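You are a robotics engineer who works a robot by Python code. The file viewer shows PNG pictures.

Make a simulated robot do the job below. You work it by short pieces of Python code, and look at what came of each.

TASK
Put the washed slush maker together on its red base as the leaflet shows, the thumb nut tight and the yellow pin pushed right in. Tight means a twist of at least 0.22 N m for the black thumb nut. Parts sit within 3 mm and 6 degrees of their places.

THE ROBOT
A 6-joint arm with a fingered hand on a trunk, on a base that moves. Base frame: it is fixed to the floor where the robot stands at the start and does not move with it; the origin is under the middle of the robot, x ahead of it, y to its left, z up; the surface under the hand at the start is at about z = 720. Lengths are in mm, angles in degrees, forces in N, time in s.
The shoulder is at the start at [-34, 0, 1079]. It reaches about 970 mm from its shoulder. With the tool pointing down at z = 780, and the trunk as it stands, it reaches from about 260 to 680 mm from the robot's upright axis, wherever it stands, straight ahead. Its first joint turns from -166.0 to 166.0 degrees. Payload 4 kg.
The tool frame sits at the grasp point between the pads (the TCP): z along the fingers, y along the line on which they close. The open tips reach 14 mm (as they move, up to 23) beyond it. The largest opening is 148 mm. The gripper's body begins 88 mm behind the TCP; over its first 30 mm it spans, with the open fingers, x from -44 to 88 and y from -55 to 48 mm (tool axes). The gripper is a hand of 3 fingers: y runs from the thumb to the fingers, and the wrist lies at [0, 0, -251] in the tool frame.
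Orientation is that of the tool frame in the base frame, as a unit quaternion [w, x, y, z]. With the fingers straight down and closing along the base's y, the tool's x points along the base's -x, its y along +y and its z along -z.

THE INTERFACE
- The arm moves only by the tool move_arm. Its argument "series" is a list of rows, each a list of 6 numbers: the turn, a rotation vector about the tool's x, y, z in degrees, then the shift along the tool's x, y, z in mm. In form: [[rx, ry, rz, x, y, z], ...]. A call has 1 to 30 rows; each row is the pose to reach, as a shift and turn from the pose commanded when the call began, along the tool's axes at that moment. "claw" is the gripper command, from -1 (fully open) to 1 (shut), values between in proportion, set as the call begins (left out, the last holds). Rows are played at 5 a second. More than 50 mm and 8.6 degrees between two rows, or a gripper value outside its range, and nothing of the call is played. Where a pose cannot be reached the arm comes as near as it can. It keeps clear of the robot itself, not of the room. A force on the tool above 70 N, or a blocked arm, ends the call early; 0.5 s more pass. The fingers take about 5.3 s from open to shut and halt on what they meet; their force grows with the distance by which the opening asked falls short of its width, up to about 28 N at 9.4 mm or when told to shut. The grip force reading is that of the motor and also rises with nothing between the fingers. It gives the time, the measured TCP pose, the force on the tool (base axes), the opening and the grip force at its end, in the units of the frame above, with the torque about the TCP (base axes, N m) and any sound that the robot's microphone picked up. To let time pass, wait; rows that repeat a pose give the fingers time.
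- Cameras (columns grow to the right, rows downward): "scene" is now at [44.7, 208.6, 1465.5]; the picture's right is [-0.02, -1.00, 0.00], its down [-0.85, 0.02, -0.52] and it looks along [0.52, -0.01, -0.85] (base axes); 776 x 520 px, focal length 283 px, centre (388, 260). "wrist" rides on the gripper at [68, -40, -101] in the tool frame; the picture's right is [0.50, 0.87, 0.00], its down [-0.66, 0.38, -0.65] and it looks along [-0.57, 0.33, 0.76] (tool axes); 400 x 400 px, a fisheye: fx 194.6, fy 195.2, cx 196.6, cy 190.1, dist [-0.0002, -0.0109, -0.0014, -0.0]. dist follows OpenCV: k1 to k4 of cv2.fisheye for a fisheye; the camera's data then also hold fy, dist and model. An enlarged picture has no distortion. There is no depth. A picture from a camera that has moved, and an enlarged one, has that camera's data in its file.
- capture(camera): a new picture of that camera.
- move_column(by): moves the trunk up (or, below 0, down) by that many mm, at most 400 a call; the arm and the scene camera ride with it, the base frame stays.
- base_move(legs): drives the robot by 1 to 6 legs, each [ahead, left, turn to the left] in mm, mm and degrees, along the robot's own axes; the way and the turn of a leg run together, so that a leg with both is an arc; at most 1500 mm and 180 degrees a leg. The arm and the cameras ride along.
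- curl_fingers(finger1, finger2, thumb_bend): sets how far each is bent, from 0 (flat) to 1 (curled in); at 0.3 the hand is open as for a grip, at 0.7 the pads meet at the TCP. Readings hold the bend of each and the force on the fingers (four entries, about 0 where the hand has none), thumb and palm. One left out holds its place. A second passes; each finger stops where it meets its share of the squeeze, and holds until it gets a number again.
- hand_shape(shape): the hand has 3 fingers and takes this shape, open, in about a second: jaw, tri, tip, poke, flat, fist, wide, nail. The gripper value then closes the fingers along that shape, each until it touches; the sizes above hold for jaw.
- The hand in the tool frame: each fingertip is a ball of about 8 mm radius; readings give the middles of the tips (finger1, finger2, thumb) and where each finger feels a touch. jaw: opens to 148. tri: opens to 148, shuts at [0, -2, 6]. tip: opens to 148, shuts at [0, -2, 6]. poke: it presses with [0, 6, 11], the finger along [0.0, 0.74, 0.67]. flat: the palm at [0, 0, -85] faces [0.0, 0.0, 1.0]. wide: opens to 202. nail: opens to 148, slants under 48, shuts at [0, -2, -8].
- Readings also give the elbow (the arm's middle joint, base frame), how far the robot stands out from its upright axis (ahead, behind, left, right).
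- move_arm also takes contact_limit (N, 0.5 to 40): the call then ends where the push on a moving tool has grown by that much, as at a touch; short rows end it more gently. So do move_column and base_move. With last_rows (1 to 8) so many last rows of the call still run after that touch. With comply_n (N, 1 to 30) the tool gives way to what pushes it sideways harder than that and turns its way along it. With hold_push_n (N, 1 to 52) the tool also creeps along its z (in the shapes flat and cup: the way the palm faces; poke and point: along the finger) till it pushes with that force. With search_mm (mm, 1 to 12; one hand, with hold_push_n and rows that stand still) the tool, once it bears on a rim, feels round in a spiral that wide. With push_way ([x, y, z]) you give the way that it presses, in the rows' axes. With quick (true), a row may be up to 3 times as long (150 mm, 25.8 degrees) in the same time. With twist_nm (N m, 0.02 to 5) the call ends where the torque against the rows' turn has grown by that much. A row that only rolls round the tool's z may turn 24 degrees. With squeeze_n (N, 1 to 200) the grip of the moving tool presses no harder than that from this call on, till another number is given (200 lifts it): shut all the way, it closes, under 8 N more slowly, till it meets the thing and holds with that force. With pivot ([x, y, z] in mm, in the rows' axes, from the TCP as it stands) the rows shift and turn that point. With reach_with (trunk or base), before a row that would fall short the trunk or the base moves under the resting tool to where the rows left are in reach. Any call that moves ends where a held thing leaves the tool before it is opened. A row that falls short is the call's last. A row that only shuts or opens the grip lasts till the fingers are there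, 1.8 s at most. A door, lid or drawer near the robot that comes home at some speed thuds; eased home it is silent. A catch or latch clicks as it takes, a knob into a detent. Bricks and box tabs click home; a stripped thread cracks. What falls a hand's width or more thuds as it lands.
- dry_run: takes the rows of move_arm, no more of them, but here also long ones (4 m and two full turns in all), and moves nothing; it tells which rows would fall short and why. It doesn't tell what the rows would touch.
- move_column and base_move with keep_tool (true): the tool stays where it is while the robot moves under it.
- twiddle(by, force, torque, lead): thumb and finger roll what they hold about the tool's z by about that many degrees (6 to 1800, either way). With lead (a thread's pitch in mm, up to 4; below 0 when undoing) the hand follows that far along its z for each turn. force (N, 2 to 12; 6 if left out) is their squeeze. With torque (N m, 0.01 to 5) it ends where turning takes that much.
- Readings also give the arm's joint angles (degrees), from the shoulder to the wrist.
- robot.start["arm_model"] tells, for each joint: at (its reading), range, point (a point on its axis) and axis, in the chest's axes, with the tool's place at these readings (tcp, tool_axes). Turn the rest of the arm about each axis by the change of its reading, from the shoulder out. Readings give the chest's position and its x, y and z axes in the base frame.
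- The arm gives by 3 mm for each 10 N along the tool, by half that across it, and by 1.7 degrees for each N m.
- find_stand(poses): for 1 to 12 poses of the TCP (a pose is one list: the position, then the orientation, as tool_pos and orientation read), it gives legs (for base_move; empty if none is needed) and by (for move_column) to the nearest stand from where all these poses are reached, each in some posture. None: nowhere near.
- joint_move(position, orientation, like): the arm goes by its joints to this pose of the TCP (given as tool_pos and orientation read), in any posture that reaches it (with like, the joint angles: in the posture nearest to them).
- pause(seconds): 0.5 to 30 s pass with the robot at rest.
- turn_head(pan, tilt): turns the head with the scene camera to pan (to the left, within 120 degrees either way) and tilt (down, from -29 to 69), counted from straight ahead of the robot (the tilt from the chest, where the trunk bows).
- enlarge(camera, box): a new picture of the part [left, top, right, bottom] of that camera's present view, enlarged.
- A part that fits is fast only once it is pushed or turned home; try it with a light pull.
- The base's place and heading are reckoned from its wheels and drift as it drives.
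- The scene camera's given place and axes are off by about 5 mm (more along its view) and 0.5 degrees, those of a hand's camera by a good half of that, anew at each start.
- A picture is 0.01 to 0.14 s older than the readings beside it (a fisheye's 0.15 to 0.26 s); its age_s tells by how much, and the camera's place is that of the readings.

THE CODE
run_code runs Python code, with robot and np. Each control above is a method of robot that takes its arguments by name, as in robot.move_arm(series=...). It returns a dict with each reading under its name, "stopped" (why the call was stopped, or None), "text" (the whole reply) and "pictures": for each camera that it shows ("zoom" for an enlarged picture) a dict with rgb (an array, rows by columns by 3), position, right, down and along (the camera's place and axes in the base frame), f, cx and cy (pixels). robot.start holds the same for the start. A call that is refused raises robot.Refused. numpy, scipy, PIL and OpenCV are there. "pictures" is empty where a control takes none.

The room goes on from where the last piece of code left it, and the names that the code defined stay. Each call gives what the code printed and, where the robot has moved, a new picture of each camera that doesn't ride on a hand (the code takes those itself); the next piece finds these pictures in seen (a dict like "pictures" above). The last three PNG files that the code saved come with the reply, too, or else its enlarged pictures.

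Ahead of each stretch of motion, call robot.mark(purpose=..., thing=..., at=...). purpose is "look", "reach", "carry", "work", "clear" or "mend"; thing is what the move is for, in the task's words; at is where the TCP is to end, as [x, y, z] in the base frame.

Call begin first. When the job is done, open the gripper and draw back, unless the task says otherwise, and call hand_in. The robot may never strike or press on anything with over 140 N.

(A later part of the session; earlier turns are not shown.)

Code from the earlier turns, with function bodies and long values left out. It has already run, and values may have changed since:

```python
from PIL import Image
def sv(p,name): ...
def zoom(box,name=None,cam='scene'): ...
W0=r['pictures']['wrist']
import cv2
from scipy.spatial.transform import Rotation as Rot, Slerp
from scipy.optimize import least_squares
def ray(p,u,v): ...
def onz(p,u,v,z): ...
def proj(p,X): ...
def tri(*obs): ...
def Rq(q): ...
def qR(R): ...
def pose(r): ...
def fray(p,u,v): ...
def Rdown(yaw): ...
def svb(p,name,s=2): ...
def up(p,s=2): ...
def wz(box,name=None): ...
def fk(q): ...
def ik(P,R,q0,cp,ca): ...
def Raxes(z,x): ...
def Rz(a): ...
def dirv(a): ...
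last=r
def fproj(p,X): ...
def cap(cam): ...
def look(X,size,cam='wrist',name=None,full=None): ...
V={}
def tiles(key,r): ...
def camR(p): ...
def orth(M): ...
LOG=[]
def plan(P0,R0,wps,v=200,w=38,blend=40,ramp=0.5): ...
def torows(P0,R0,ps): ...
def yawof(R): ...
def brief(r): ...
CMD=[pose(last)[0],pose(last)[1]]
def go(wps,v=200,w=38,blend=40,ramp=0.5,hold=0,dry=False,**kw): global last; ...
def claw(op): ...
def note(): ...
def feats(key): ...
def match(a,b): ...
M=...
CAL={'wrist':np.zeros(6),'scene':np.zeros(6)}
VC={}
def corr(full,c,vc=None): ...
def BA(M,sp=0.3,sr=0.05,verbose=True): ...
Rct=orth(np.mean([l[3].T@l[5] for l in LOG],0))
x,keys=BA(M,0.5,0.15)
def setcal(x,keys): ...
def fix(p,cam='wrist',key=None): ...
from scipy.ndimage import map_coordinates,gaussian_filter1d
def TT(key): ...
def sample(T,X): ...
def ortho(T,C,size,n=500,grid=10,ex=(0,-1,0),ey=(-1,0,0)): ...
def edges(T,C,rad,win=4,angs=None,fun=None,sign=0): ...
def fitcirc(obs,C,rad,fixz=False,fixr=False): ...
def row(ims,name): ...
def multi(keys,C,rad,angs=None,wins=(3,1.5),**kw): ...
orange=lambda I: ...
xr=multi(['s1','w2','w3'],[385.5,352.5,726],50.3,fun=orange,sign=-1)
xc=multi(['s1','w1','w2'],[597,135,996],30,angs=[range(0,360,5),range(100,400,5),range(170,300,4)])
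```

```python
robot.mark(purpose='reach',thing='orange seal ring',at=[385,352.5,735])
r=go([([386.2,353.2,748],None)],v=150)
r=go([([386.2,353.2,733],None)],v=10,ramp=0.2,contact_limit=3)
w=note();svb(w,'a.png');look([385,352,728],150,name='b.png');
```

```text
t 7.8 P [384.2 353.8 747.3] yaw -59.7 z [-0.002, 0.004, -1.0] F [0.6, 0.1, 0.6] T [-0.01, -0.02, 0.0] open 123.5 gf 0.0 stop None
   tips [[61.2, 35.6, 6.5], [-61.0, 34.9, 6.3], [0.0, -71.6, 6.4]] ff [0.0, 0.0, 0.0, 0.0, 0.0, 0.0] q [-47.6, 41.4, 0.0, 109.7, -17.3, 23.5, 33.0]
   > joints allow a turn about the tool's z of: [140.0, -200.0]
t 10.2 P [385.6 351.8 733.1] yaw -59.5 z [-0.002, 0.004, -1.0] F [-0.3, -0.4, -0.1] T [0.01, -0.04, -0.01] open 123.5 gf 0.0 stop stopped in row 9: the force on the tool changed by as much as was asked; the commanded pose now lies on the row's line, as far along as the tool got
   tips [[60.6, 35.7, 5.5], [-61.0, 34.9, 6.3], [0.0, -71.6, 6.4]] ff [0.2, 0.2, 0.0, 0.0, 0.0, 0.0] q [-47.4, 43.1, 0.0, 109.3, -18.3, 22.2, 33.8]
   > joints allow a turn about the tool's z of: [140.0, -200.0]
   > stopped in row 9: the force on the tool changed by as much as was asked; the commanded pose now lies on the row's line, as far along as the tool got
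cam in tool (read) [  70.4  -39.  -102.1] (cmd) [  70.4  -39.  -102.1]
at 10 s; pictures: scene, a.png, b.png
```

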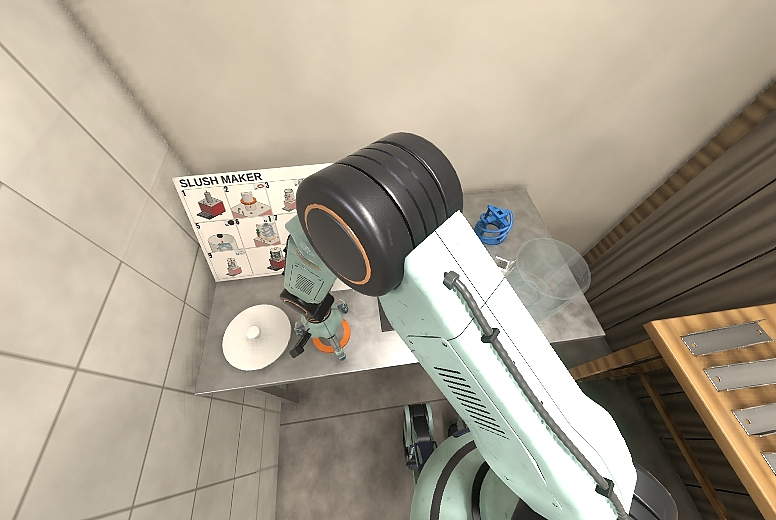

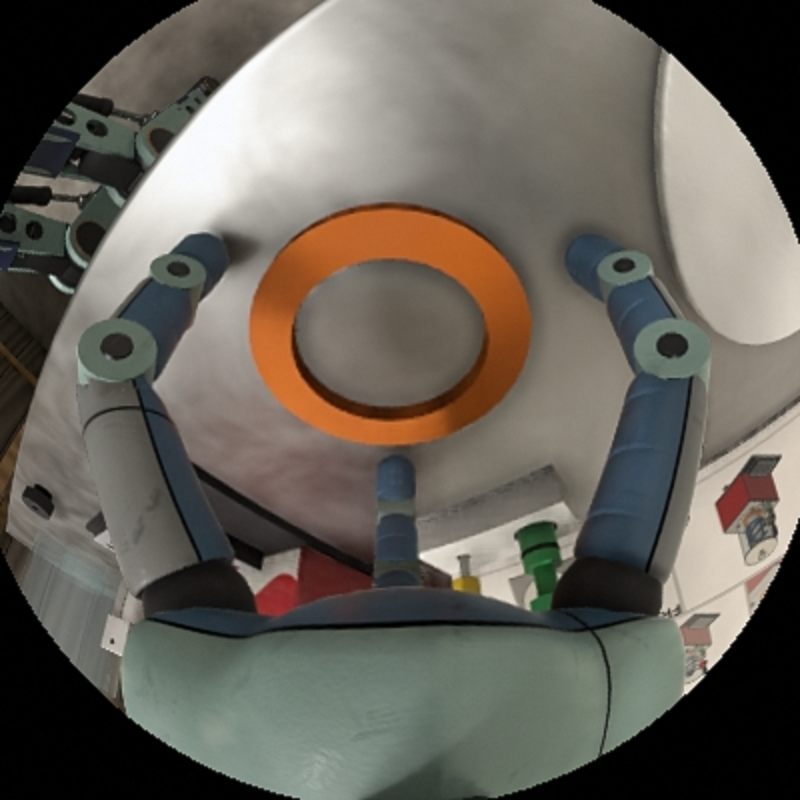

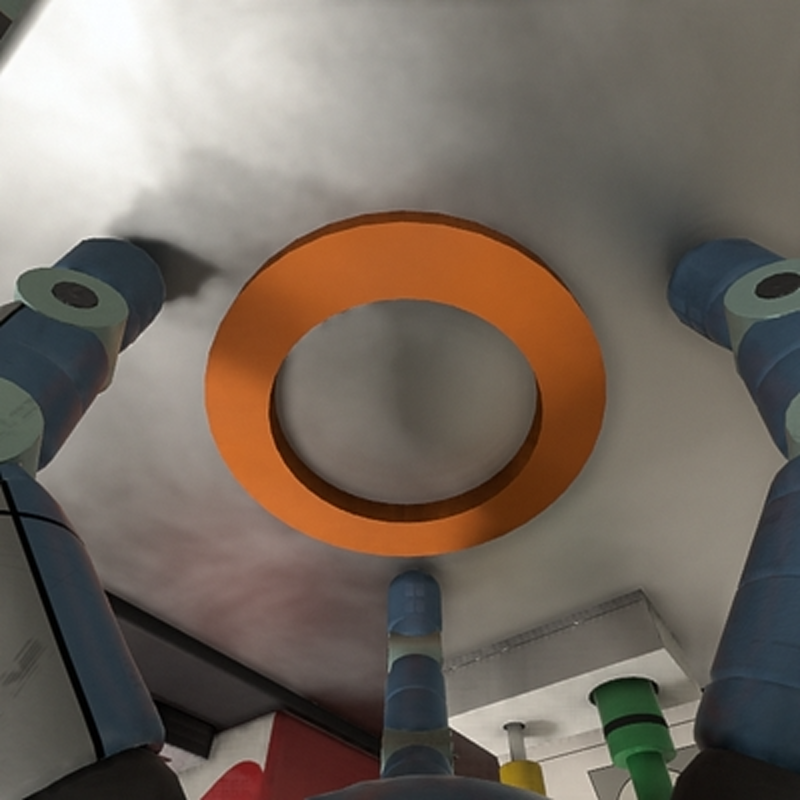

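```python
tiles('w4',last);V['w4']['T'].append(look([385,352,728],150))
xr4=multi(['w4'],[385.2,352.5,728],50,fun=orange,sign=-1,fixr=True)
def stay(n,**kw):
    global last
    r=robot.move_arm(series=[[0]*6]*n,**kw);last=r;brief(r);return r
r=stay(3,claw=1,squeeze_n=10)
w=note();p=look([385,352,728],150,name='b.png')
multi([[fix(p)]],[385.2,352.5,728],50,fun=orange,sign=-1,fixr=True)
```

```text
fit [385.4 350.3 728.   50. ] 0.01 | each [array([385.4, 350.3,  50. ])]
t 12.4 P [385.5 351.7 735.4] yaw -59.6 z [-0.003, -0.001, -1.0] F [2.2, -1.0, 3.0] T [-0.09, -0.04, 0.01] open 93.1 gf 10.2 stop None
   tips [[45.8, 27.1, 6.4], [-46.6, 25.3, 6.1], [-0.3, -56.7, 7.0]] ff [7.9, 9.3, 0.1, 0.0, 8.1, 0.0] q [-47.4, 43.0, 0.0, 109.4, -18.4, 22.3, 34.0]
   > mean force: [0.55, -0.09, 1.4]
   > touch: [[42.7, 23.7, 7.4], [-40.6, 23.9, 6.8], [-0.2, -52.5, 6.2]]
   > joints allow a turn about the tool's z of: [140.0, -200.0]
cam in tool (read) [  70.1  -41.2 -101.9] (cmd) [  70.5  -40.9 -104.1]
fit [380.5 351.4 729.   50. ] 0.07 | each [array([380.5, 351.4,  50. ])]
at 12 s; pictures: scene, b.png
```

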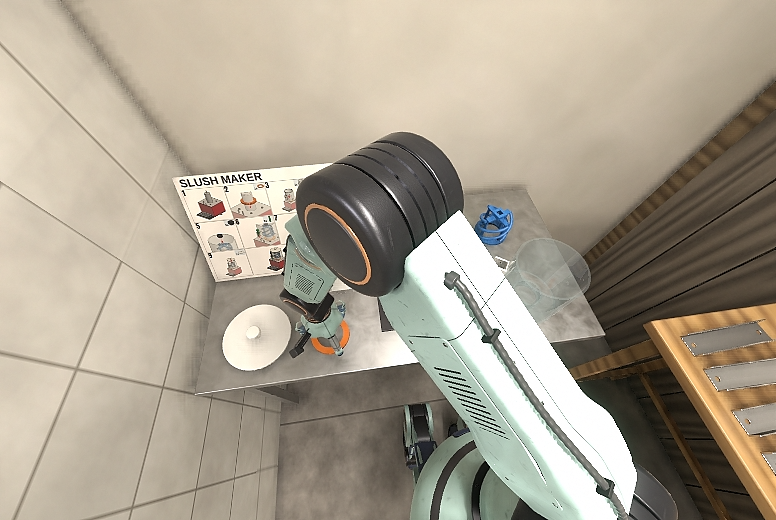

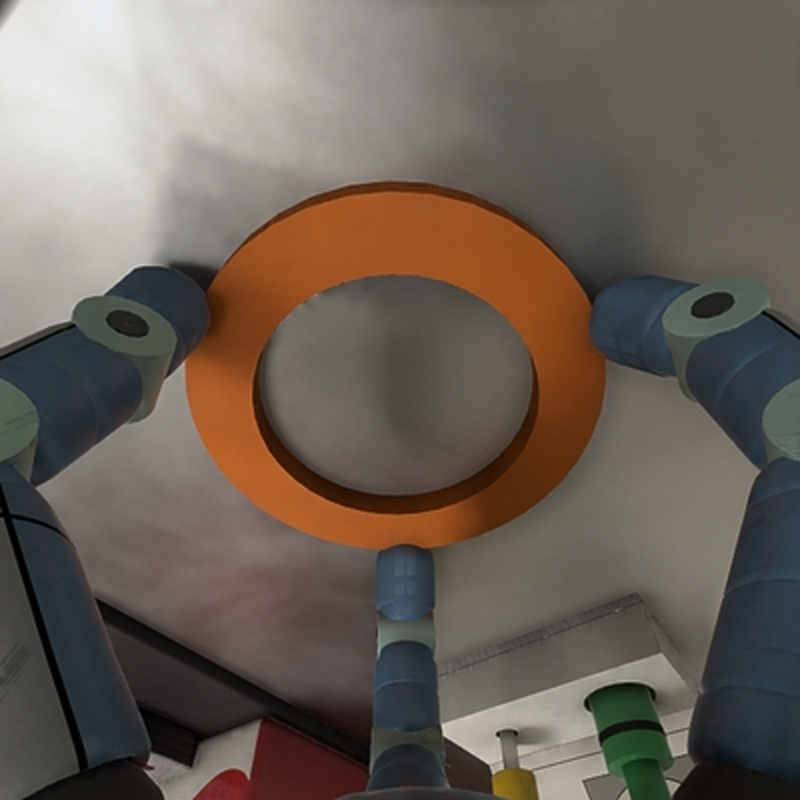

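```python
robot.mark(purpose='carry',thing='orange seal ring',at=[596,135,957])
r=go([([387,349,765],None)],v=80)
w=note();P,R=pose(r);p=look(P+R@[0,0,7],150,name='b.png')
xx=multi([[fix(p)]],P+R@[2,-3,7],50,fun=orange,sign=-1,fixr=True);print(R.T@(xx[:3]-P))
```

```text
t 13.6 P [383.7 349.9 766.2] yaw -59.6 z [-0.001, 0.005, -1.0] F [-0.6, 0.3, -0.4] T [0.01, -0.02, 0.01] open 93.0 gf 9.7 stop None
   tips [[47.8, 26.5, 5.3], [-44.8, 24.9, 5.9], [0.5, -57.9, 5.9]] ff [7.5, 7.9, 0.1, 0.0, 8.0, 0.1] q [-47.7, 38.7, 0.0, 110.7, -16.3, 25.0, 31.9]
   > touch: [[43.4, 23.2, 7.6], [-40.6, 23.9, 7.7], [-0.8, -53.0, 7.8]]
   > joints allow a turn about the tool's z of: [140.0, -200.0]
cam in tool (read) [  69.5  -38.  -101.3] (cmd) [  72.   -40.4 -102.5]
fit [381.1 350.6 758.9  50. ] 0.23 | each [array([381.1, 350.6,  50. ])]
[ 1.9 -1.9  7.3]
at 14 s; pictures: scene, b.png
```

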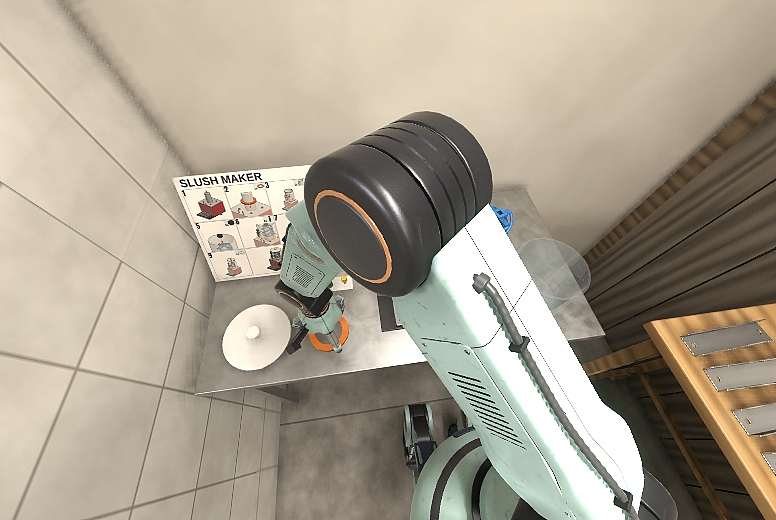

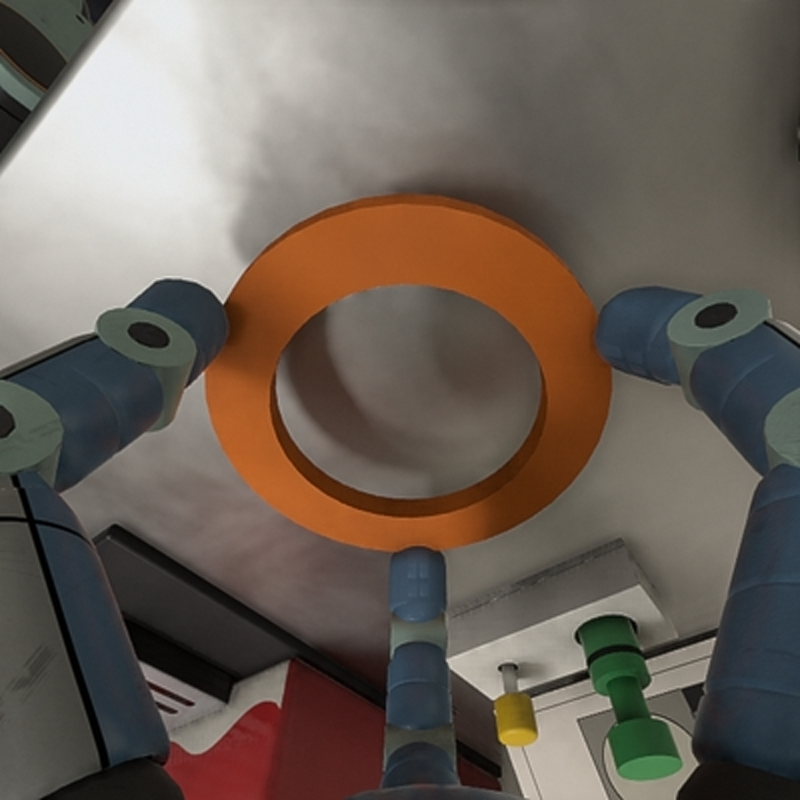

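```python
CYL=np.array([596.4,135.4,0]);Rg=Rdown(-60);off=Rg@[1.8,-3.4,0]
T0=CYL-off
r=go([([430,300,950],None),([530,195,1078],None),(T0+[0,0,1078],Rg),(T0+[0,0,1020],None)],blend=25)
w=note();P,R=pose(r);p=look(P+R@[0,0,12],120,name='b.png')
xx=multi([[fix(p)]],P+R@[2,-3,7],50,fun=orange,sign=-1,fixr=True);print(R.T@(xx[:3]-P))
ps=look(CYL+[0,0,1010],150,'scene','a.png')
```

```text
t 14.7 P [410.8 321.2 871.2] yaw -59.6 z [-0.003, 0.006, -1.0] F [0.8, 0.4, -0.4] T [0.03, 0.0, 0.0] open 55.5 gf 0.0 stop stopped in row 5: the held thing left the tool; the commanded pose is now the measured one
   tips [[28.7, 16.4, 5.8], [-27.4, 15.6, 6.0], [0.6, -37.8, 6.5]] ff [0.0, 0.0, 0.0, 0.0, 0.0, 0.1] q [-44.4, 24.9, 0.0, 111.9, -10.7, 36.7, 22.4]
   > joints allow a turn about the tool's z of: [150.0, -190.0]
   > stopped in row 5: the held thing left the tool; the commanded pose is now the measured one
cam in tool (read) [  68.3  -40.6 -101.6] (cmd) [  68.3  -40.6 -101.6]
fit [406.5 321.9 864.4  50. ] 0.51 | each [array([406.5, 321.9,  50. ])]
[ 2.8 -3.4  6.8]
at 17 s; pictures: scene, b.png, a.png
```

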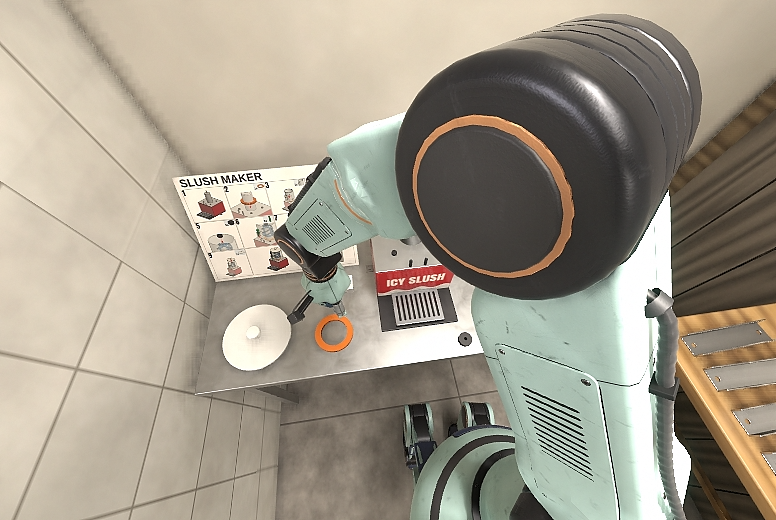

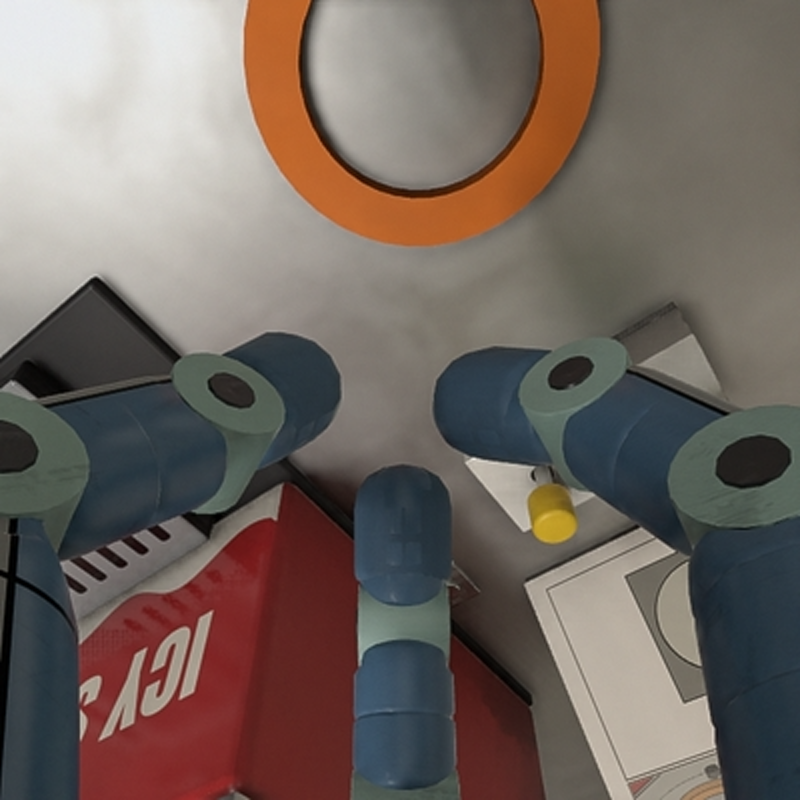

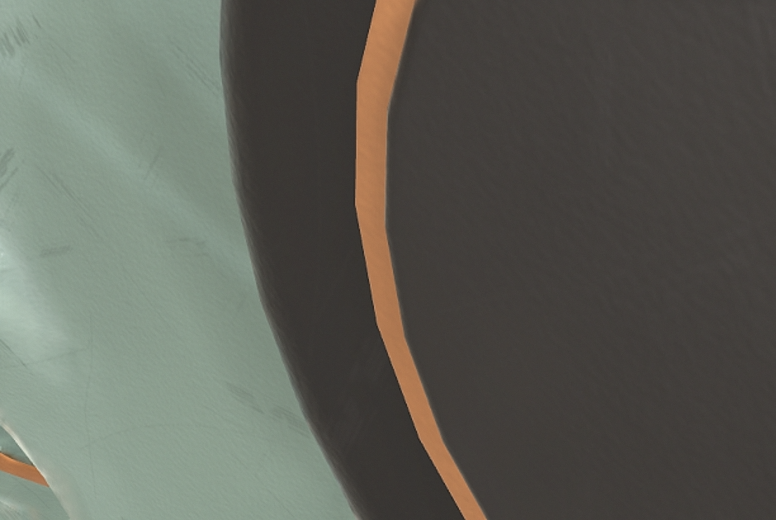

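```python
w=note();svb(w,'a.png');P,R=pose(last)
p1=fix(look(P+R@[0,-25,-10],80));p2=fix(look(P+R@[0,0,0],60))
sv(p1,'b.png')
ps=fix(look(P+R@[0,0,-30],170,'scene','c.png'),'scene')
```

```text
cam in tool (read) [  68.5  -40.4 -101.2] (cmd) [  68.5  -40.4 -101.2]
at 17 s; pictures: a.png, b.png, c.png
```

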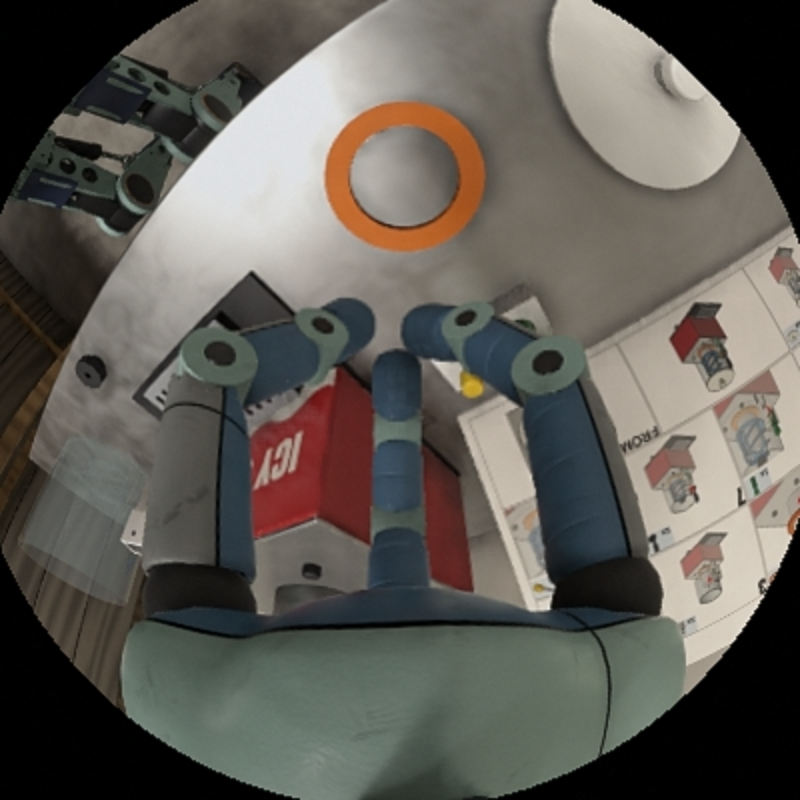

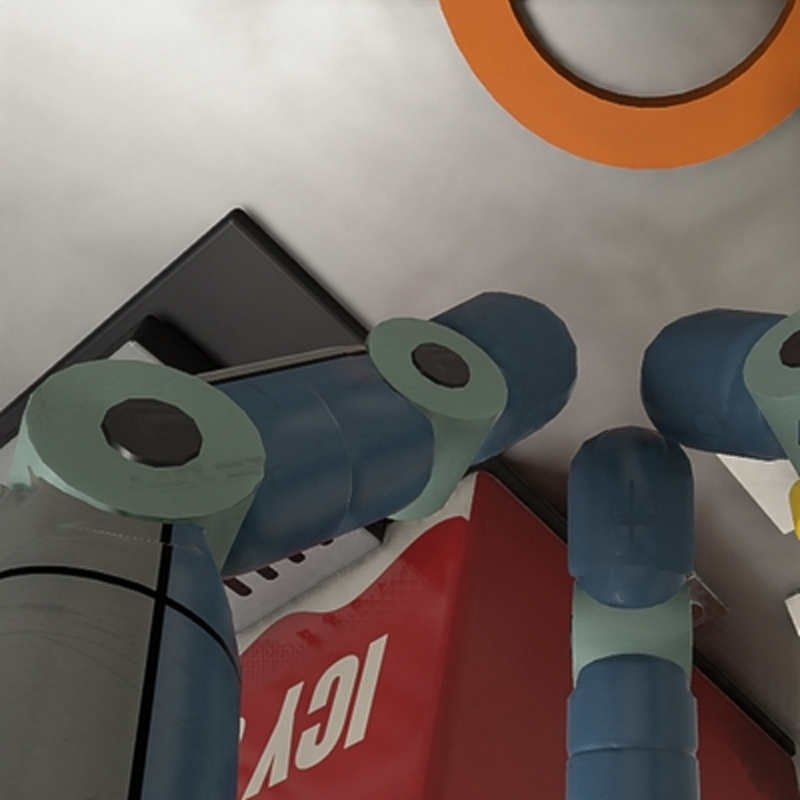

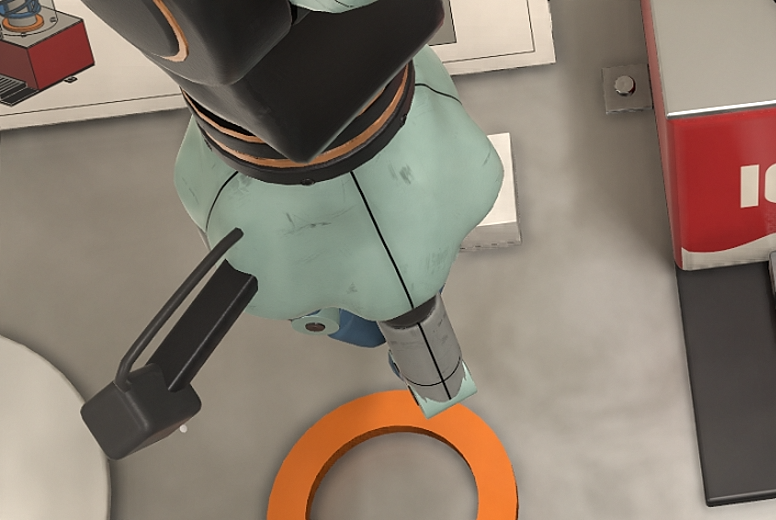

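```python
camT=np.array([69.7,-39.8,-101.3])+Rct@CAL['wrist'][:3];RcT=Rct@Rot.from_rotvec(np.radians(CAL['wrist'][3:])).as_matrix();print(camT)
def toolcam(p):
    q=dict(p);q['position']=camT;q['right'],q['down'],q['along']=RcT.T;return q
Wt=toolcam(W0)
def joint(u,v,ang,offs):
    o,d=fray(Wt,u/2,v/2);n=np.array([-np.sin(np.radians(ang)),np.cos(np.radians(ang)),0]);n*=np.sign(o@n);X=o+d*(offs-o@n)/(d@n);return np.array([X@dirv(ang),X[2]])
for nm,js in [('148',[(138,344),(157,259),(662,343),(636,260)]),('123',[(116,346),(178,268),(672,345),(624,266)]),('now',[(217,354),(321,325),(544,362),(466,317)])]:
    J=[joint(*js[0],-90,10),joint(*js[1],-90,9),joint(*js[2],30,10),joint(*js[3],30,9)];print(nm,J,np.linalg.norm(J[0]-J[1]).round(1),np.linalg.norm(J[2]-J[3]).round(1))
# side profile of the thumb
row([ortho([toolcam(p) for p in V[k]['T']],[0,-70,0],70,ex=(0,1,0),ey=(0,0,1)) for k in ['w1','w4']]+[ortho([toolcam(p1)],[0,-30,0],70,ex=(0,1,0),ey=(0,0,1))],'a.png')
pr=fix(look([388,345,728],150,name='b.png'));prs=fix(look([388,345,728],150,'scene'),'scene')
row([ortho([pr],[388,345,728],130),ortho([prs],[388,345,728],130)],'c.png')
```

```text
[  68.5  -41.  -102.5]
148 [array([ 66.6, -47.1]), array([ 79.4, -15. ]), array([ 67.5, -48.2]), array([ 79.1, -16.4])] 34.5 33.8
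123 [array([ 70.5, -50.1]), array([ 72.4, -15. ]), array([ 69.1, -49.8]), array([ 74.8, -16.7])] 35.1 33.6
now [array([ 50.4, -40.5]), array([ 29.4, -12.7]), array([ 42.5, -38.9]), array([28.1, -7.9])] 34.8 34.2
at 17 s; pictures: a.png, b.png, c.png
```

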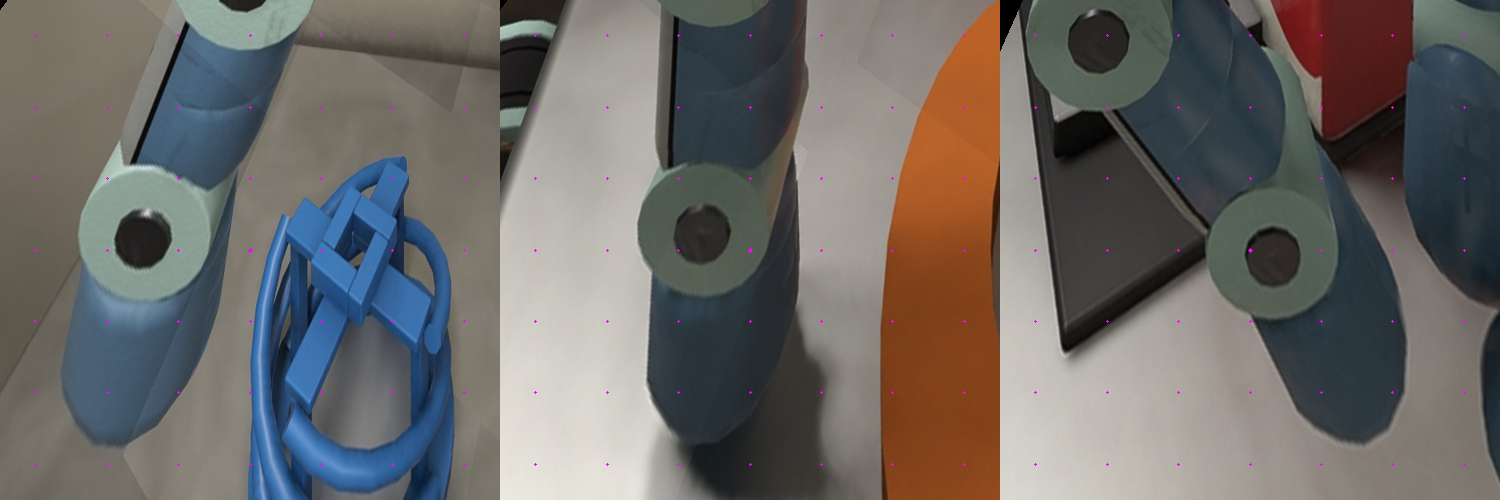

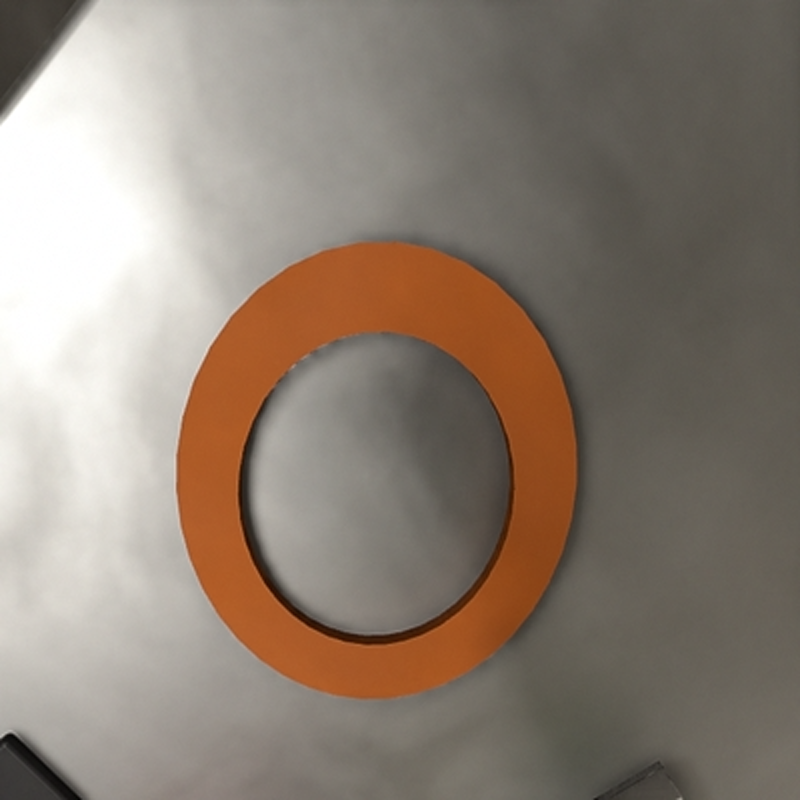

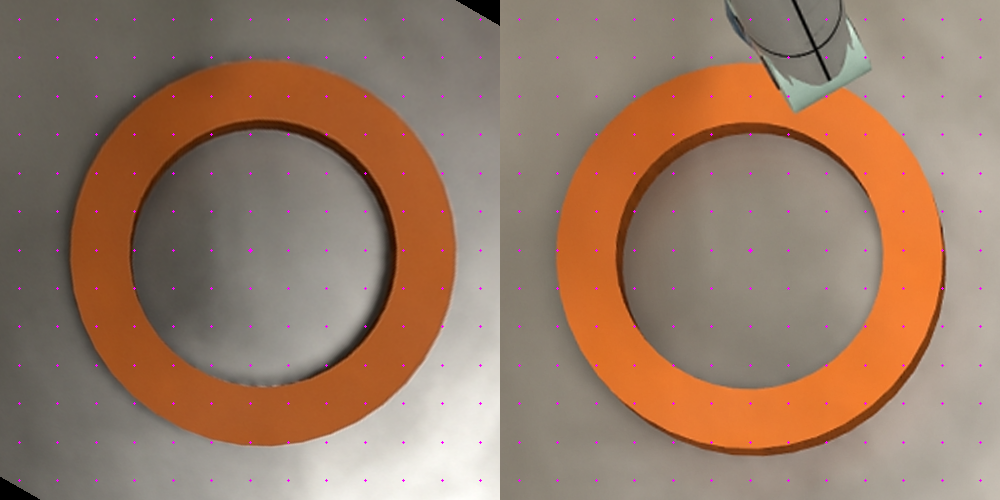

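```python
robot.mark(purpose='mend',thing='orange seal ring',at=[387,343,733])
r=go([([389,342,790],Rdown(-60)),([387.5,343,737],None)],v=90,claw=claw(120))
w=note();P,R=pose(r);p=look([387,343,728],150,name='b.png')
xx=multi([[fix(p)]],[387,343,728],50,fun=orange,sign=-1,fixr=True);print(R.T@(xx[:3]-P))
```

```text
t 19.1 P [387.9 342.8 736.6] yaw -60.2 z [0.002, -0.004, -1.0] F [0.2, -0.5, 0.8] T [0.01, 0.0, -0.01] open 118.6 gf 0.1 stop None
   tips [[58.8, 34.4, 6.2], [-57.8, 33.5, 5.6], [0.3, -68.2, 6.4]] ff [0.1, 0.0, 0.0, 0.0, 0.1, 0.0] q [-46.6, 42.3, 0.0, 110.6, -19.6, 21.7, 34.8]
   > joints allow a turn about the tool's z of: [140.0, -200.0]
cam in tool (read) [  69.   -40.3 -101.2] (cmd) [  69.2  -39.8 -100.5]
fit [386.6 342.4 727.   50. ] 0.1 | each [array([386.6, 342.4,  50. ])]
[ 0.3 -1.3  9.6]
at 19 s; pictures: scene, b.png
```

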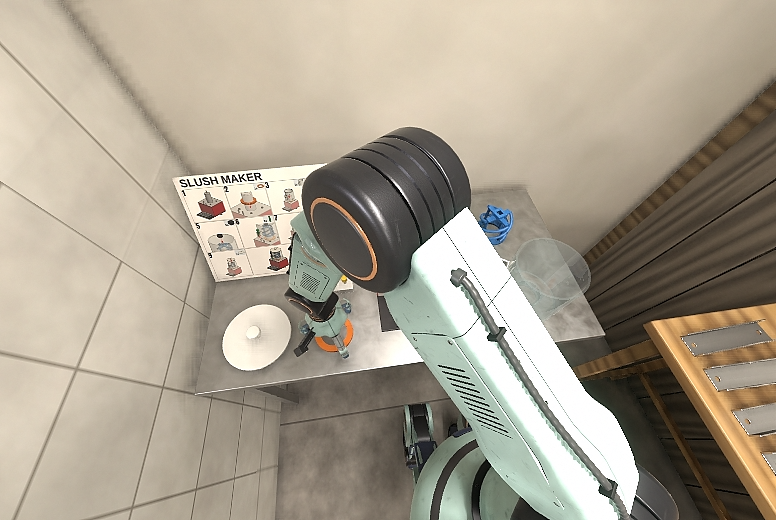

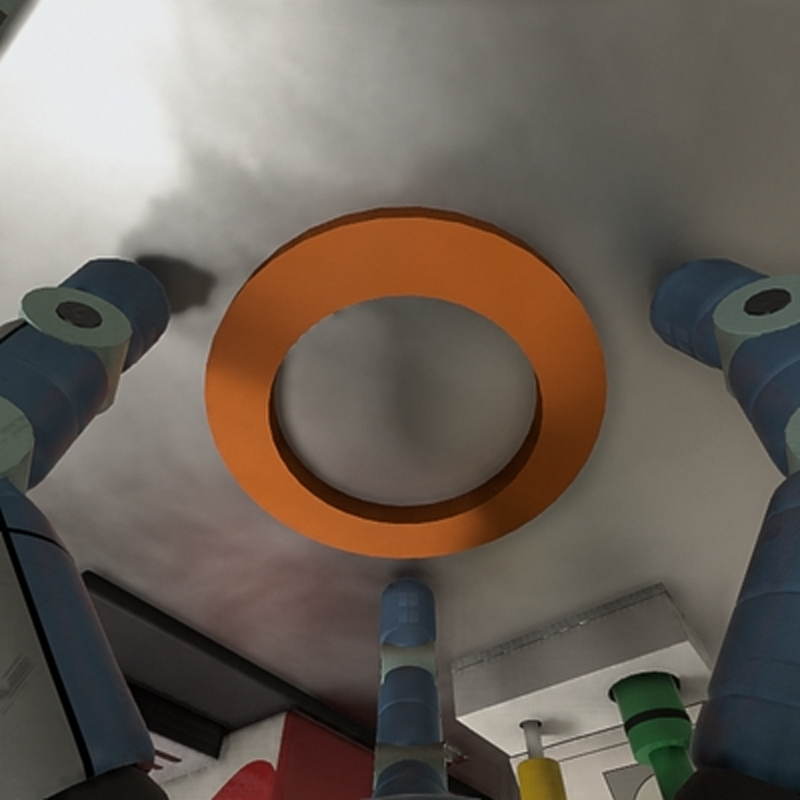

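```python
r=stay(4,hold_push_n=5,claw=claw(108))
r=stay(4,hold_push_n=5,claw=1,squeeze_n=6)
def ringinhand(name='b.png'):
    P,R=pose(last);p=look(P+R@[0,0,7],150,name=name);q=toolcam(p)
    # mirror frame so that circles are horizontal: tool z as height
    xx=multi([[q]],[0,-1,6],50,fun=orange,sign=-1,fixr=True,wins=(5,2,1.5));return xx,p
xx,p=ringinhand()
```

```text
t 20.6 P [387.2 341.4 734.2] yaw -60.2 z [0.006, 0.003, -1.0] F [0.4, -1.5, 4.3] T [0.16, -0.02, 0.03] open 107.6 gf 0.0 stop None
   tips [[53.1, 30.4, 6.2], [-54.4, 31.4, 6.8], [0.6, -61.1, 6.4]] ff [3.2, 1.1, 0.0, 0.0, 0.1, 0.0] q [-46.4, 42.4, 0.0, 110.9, -19.9, 21.0, 34.8]
   > mean force: [-0.21, -0.38, 4.23]
   > touch: [[55.9, 30.5, 15.2], [-57.4, 30.6, 14.9], -]
   > joints allow a turn about the tool's z of: [140.0, -200.0]
t 22.8 P [388.7 342.7 735.7] yaw -60.3 z [0.008, 0.002, -1.0] F [-0.4, -0.2, 5.7] T [0.09, -0.12, 0.03] open 94.6 gf 6.1 stop None
   tips [[47.3, 25.8, 6.1], [-46.9, 26.2, 6.2], [-0.2, -55.5, 6.1]] ff [7.8, 7.7, 0.0, 0.1, 4.7, 0.0] q [-46.5, 42.5, 0.0, 110.7, -20.1, 21.2, 35.2]
   > mean force: [0.41, 0.08, 5.03]
   > touch: [[44.8, 25.0, 10.3], [-44.8, 24.3, 9.2], [-0.4, -51.0, 5.7]]
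   > joints allow a turn about the tool's z of: [140.0, -200.0]
fit [ 1.3 -1.1  6.8 50. ] 0.1 | each [array([ 1.3, -1.1, 50. ])]
at 23 s; pictures: scene, b.png
```

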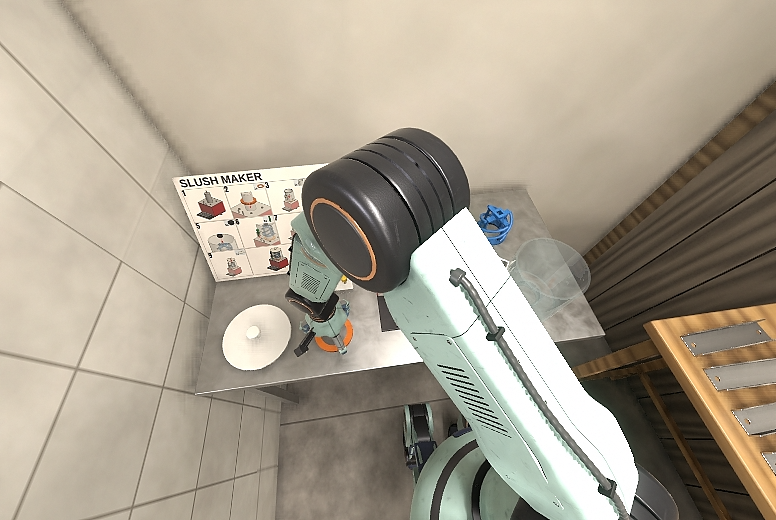

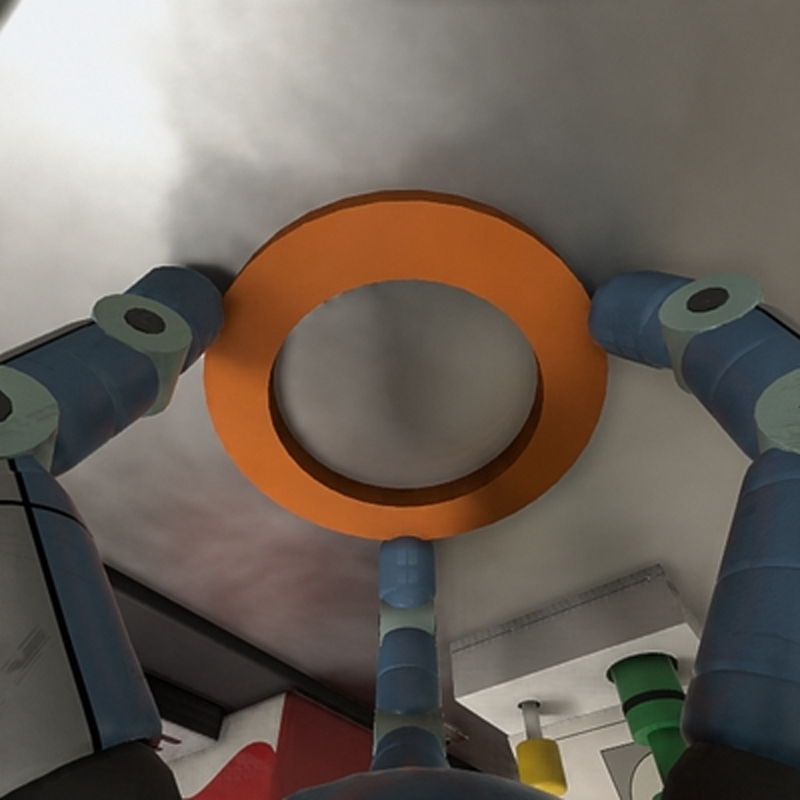

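```python
CMD[0]=np.array([387.5,343,733.5])
r=go([([387.5,343,744],None)],v=30,ramp=0.2)
xx,p=ringinhand()
r=last=robot.pause(seconds=1);brief(r)
xx,p=ringinhand()
```

```text
t 23.7 P [387.7 342.5 743.1] yaw -60.2 z [0.003, -0.002, -1.0] F [-0.1, -0.6, -0.7] T [-0.06, 0.05, -0.02] open 94.7 gf 5.6 stop None
   tips [[47.3, 25.8, 6.1], [-46.9, 26.2, 6.2], [-0.2, -55.5, 6.1]] ff [4.9, 5.4, 0.1, 0.1, 4.9, 0.1] q [-46.7, 41.3, 0.0, 110.9, -19.1, 22.3, 34.4]
   > touch: [[42.5, 23.6, 6.7], [-42.9, 23.0, 7.2], [-1.0, -50.6, 5.3]]
   > joints allow a turn about the tool's z of: [140.0, -200.0]
fit [ 1.5 -1.4  7.2 50. ] 0.16 | each [array([ 1.5, -1.4, 50. ])]
t 24.7 P [387.9 342.6 743.1] yaw -60.1 z [0.002, -0.001, -1.0] F [-0.2, -0.3, -0.6] T [-0.02, -0.03, 0.02] open 94.7 gf 5.3 stop None
   tips [[47.3, 25.8, 6.1], [-46.9, 26.2, 6.2], [-0.2, -55.5, 6.1]] ff [4.9, 5.4, 0.1, 0.1, 4.8, 0.1] q [-46.7, 41.3, 0.0, 110.9, -19.1, 22.3, 34.3]
   > mean force: [-0.01, -0.09, -0.24]
   > touch: [[42.2, 24.1, 6.5], [-43.5, 23.7, 6.6], [-0.9, -50.8, 5.5]]
fit [ 1.5 -1.4  7.1 50. ] 0.18 | each [array([ 1.5, -1.4, 50. ])]
at 25 s; pictures: scene, b.png
```

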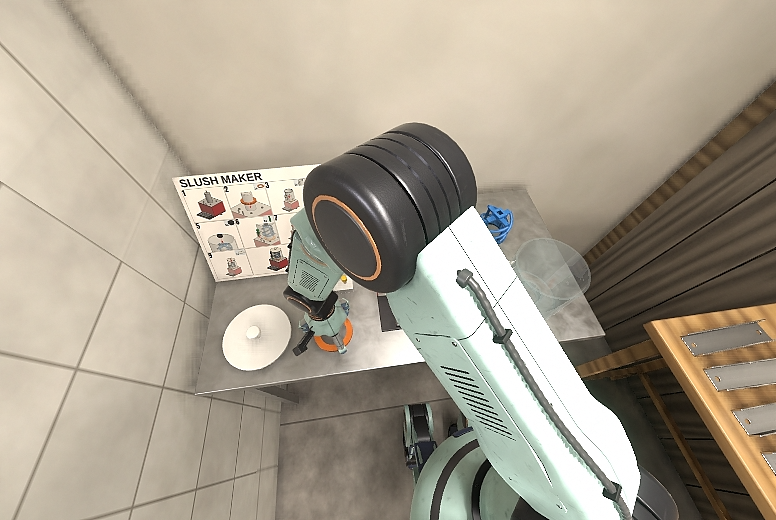

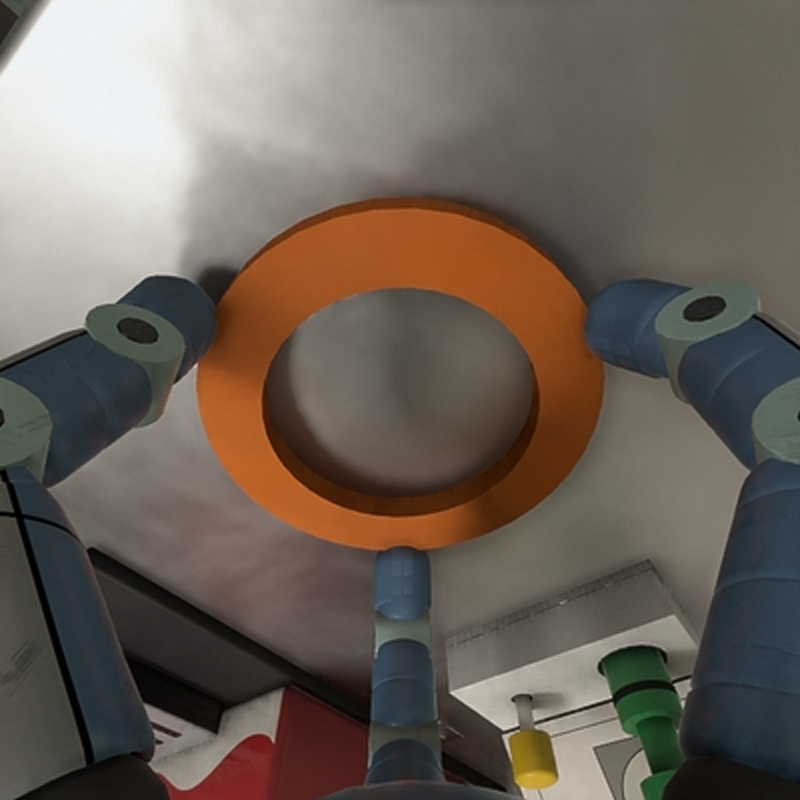

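```python
robot.mark(purpose='carry',thing='orange seal ring',at=[596,135,957])
r=go([([398,327,800],None)],v=80,ramp=0.7)
xx,p=ringinhand()
```

```text
t 26.6 P [398.2 326.4 799.9] yaw -60.2 z [0.003, -0.002, -1.0] F [0.4, 0.2, -0.3] T [-0.01, 0.0, -0.01] open 94.7 gf 5.5 stop None
   tips [[47.3, 25.8, 6.1], [-46.9, 26.2, 6.2], [-0.2, -55.5, 6.1]] ff [4.9, 5.4, 0.1, 0.0, 4.8, 0.1] q [-45.1, 33.1, 0.0, 113.5, -15.2, 27.5, 28.6]
   > touch: [[42.0, 24.1, 6.9], [-43.3, 22.7, 7.0], [-0.5, -50.7, 6.2]]
   > joints allow a turn about the tool's z of: [140.0, -200.0]
fit [ 2.1 -2.   6.5 50. ] 0.29 | each [array([ 2.1, -2. , 50. ])]
at 27 s; pictures: scene, b.png
```

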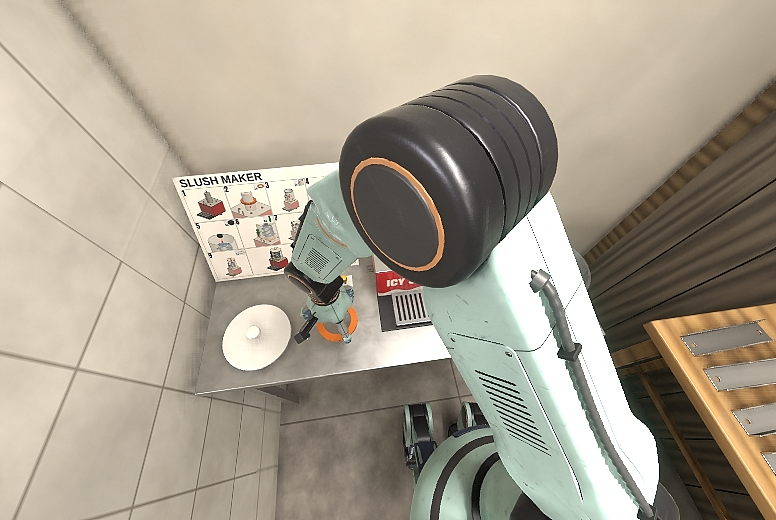

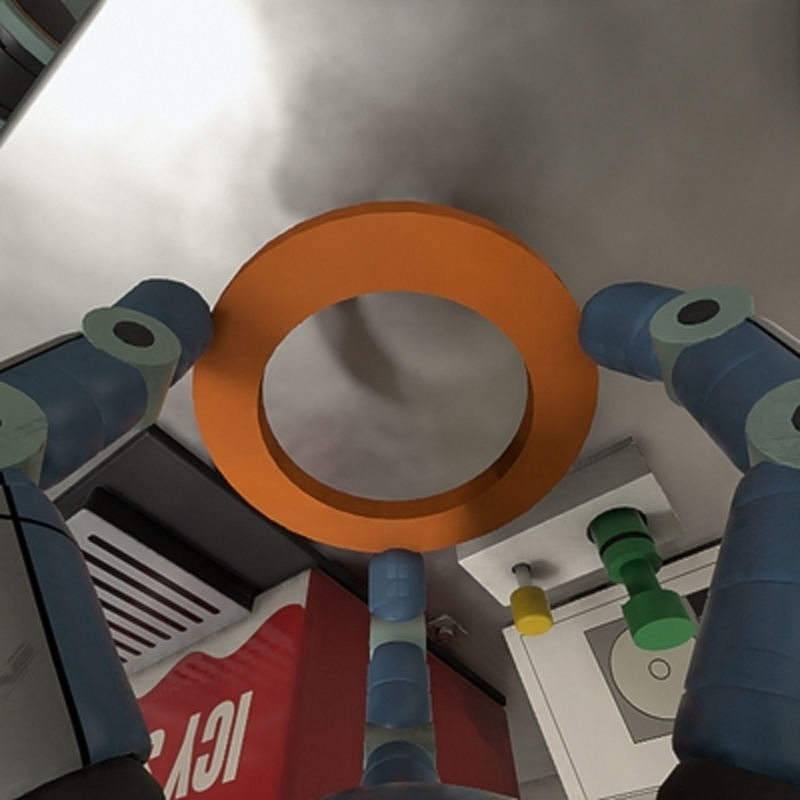

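```python
pprev=p
off=Rg@[1.2,-1.4,0];T0=CYL-off
r=go([([440,275,925],None),([535,190,1066],None),(T0+[0,0,1070],Rg),(T0+[0,0,1020],None)],v=100,blend=20,ramp=0.7)
w=note();xx,p=ringinhand();P,R=pose(r)
ps=look(CYL+[0,0,1010],150,'scene','a.png')
```

```text
t 32.3 P [ 598.   134.1 1020. ] yaw -60.0 z [0.001, -0.003, -1.0] F [0.3, 0.8, -0.5] T [0.0, 0.02, 0.01] open 94.2 gf 6.1 stop None
   tips [[48.4, 26.9, 6.1], [-46.9, 26.2, 6.2], [-0.2, -56.8, 5.7]] ff [5.2, 5.6, 0.0, 0.1, 5.6, 0.0] q [-15.5, 19.6, 0.0, 87.5, -3.0, 63.7, -13.1]
   > touch: [[43.0, 23.8, 6.7], [-41.9, 23.1, 7.1], [-0.4, -50.8, 6.6]]
   > joints allow a turn about the tool's z of: [180.0, -160.0]
cam in tool (read) [  68.7  -39.4 -101.5] (cmd) [  68.3  -40.  -101.3]
fit [ 2.5 -2.4  6.3 50. ] 0.24 | each [array([ 2.5, -2.4, 50. ])]
at 32 s; pictures: scene, b.png, a.png
```

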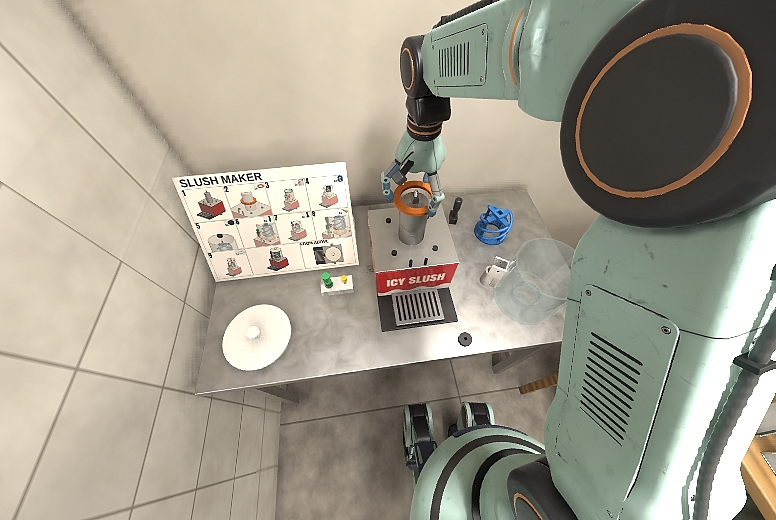

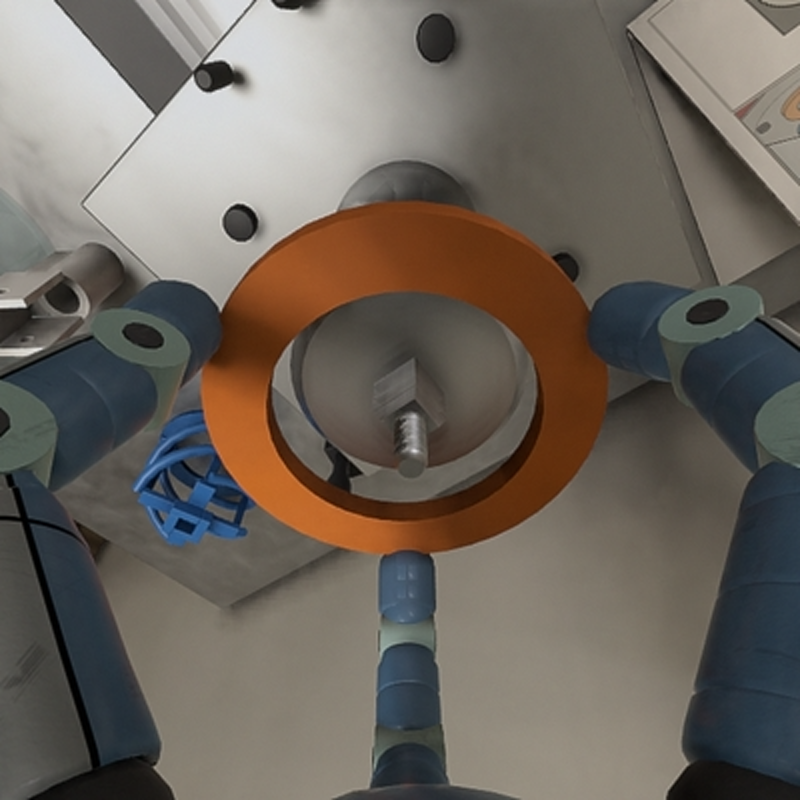

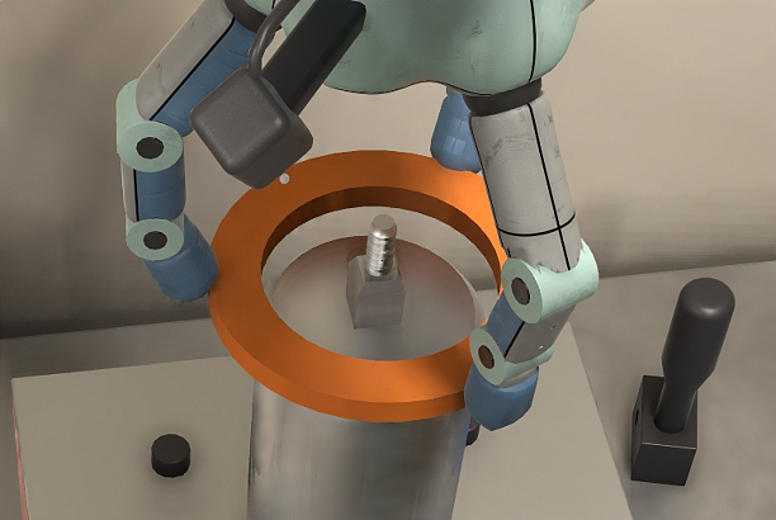

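```python
tiles('w5',last);V['w5']['T'].append(look(CYL+[0,0,1005],95));V['w5']['T'].append(look(CYL+[0,0,1015],50,name='c.png'));V['w5']['T'].append(look([715,-142,790],130));V['w5']['T'].append(look([520,130,880],80))
Tw=TT('w5');Ts=[fix(ps,'scene')];print(ps['position'])
xa=multi([Tw,Ts],CYL+[0,0,1013],34.6,angs=[range(60,240,4),range(100,240,4)],fun=orange,sign=1)
xb=multi([Tw],CYL+[0,0,1013],50,angs=[range(-110,50,4)],fun=orange,sign=-1,fixr=True)
xc=multi([Tw,Ts],CYL+[0,0,996],30,angs=[range(-130,70,4),range(-90,70,4)],wins=(2,1.5))
row([ortho(T,CYL+[0,0,1013],110) for T in [Tw,Ts]],'a.png');row([ortho(T,CYL+[0,0,996],110) for T in [Tw,Ts]],'b.png')
```

```text
[ 152.9  208.8 1465.5]
fit [ 599.9  132.4 1008.3   36.2] 0.13 | each [array([599.9, 132.3,  36.2]), array([599.6, 134.2,  35.2])]
fit [ 596.3  133.7 1013.4   50. ] 0.09 | each [array([596.3, 133.7,  50. ])]
fit [595.5 135.2 994.8  31.4] 0.25 | each [array([596. , 135. ,  31.3]), array([596.6, 135.6,  30.4])]
at 32 s; pictures: c.png, a.png, b.png
```

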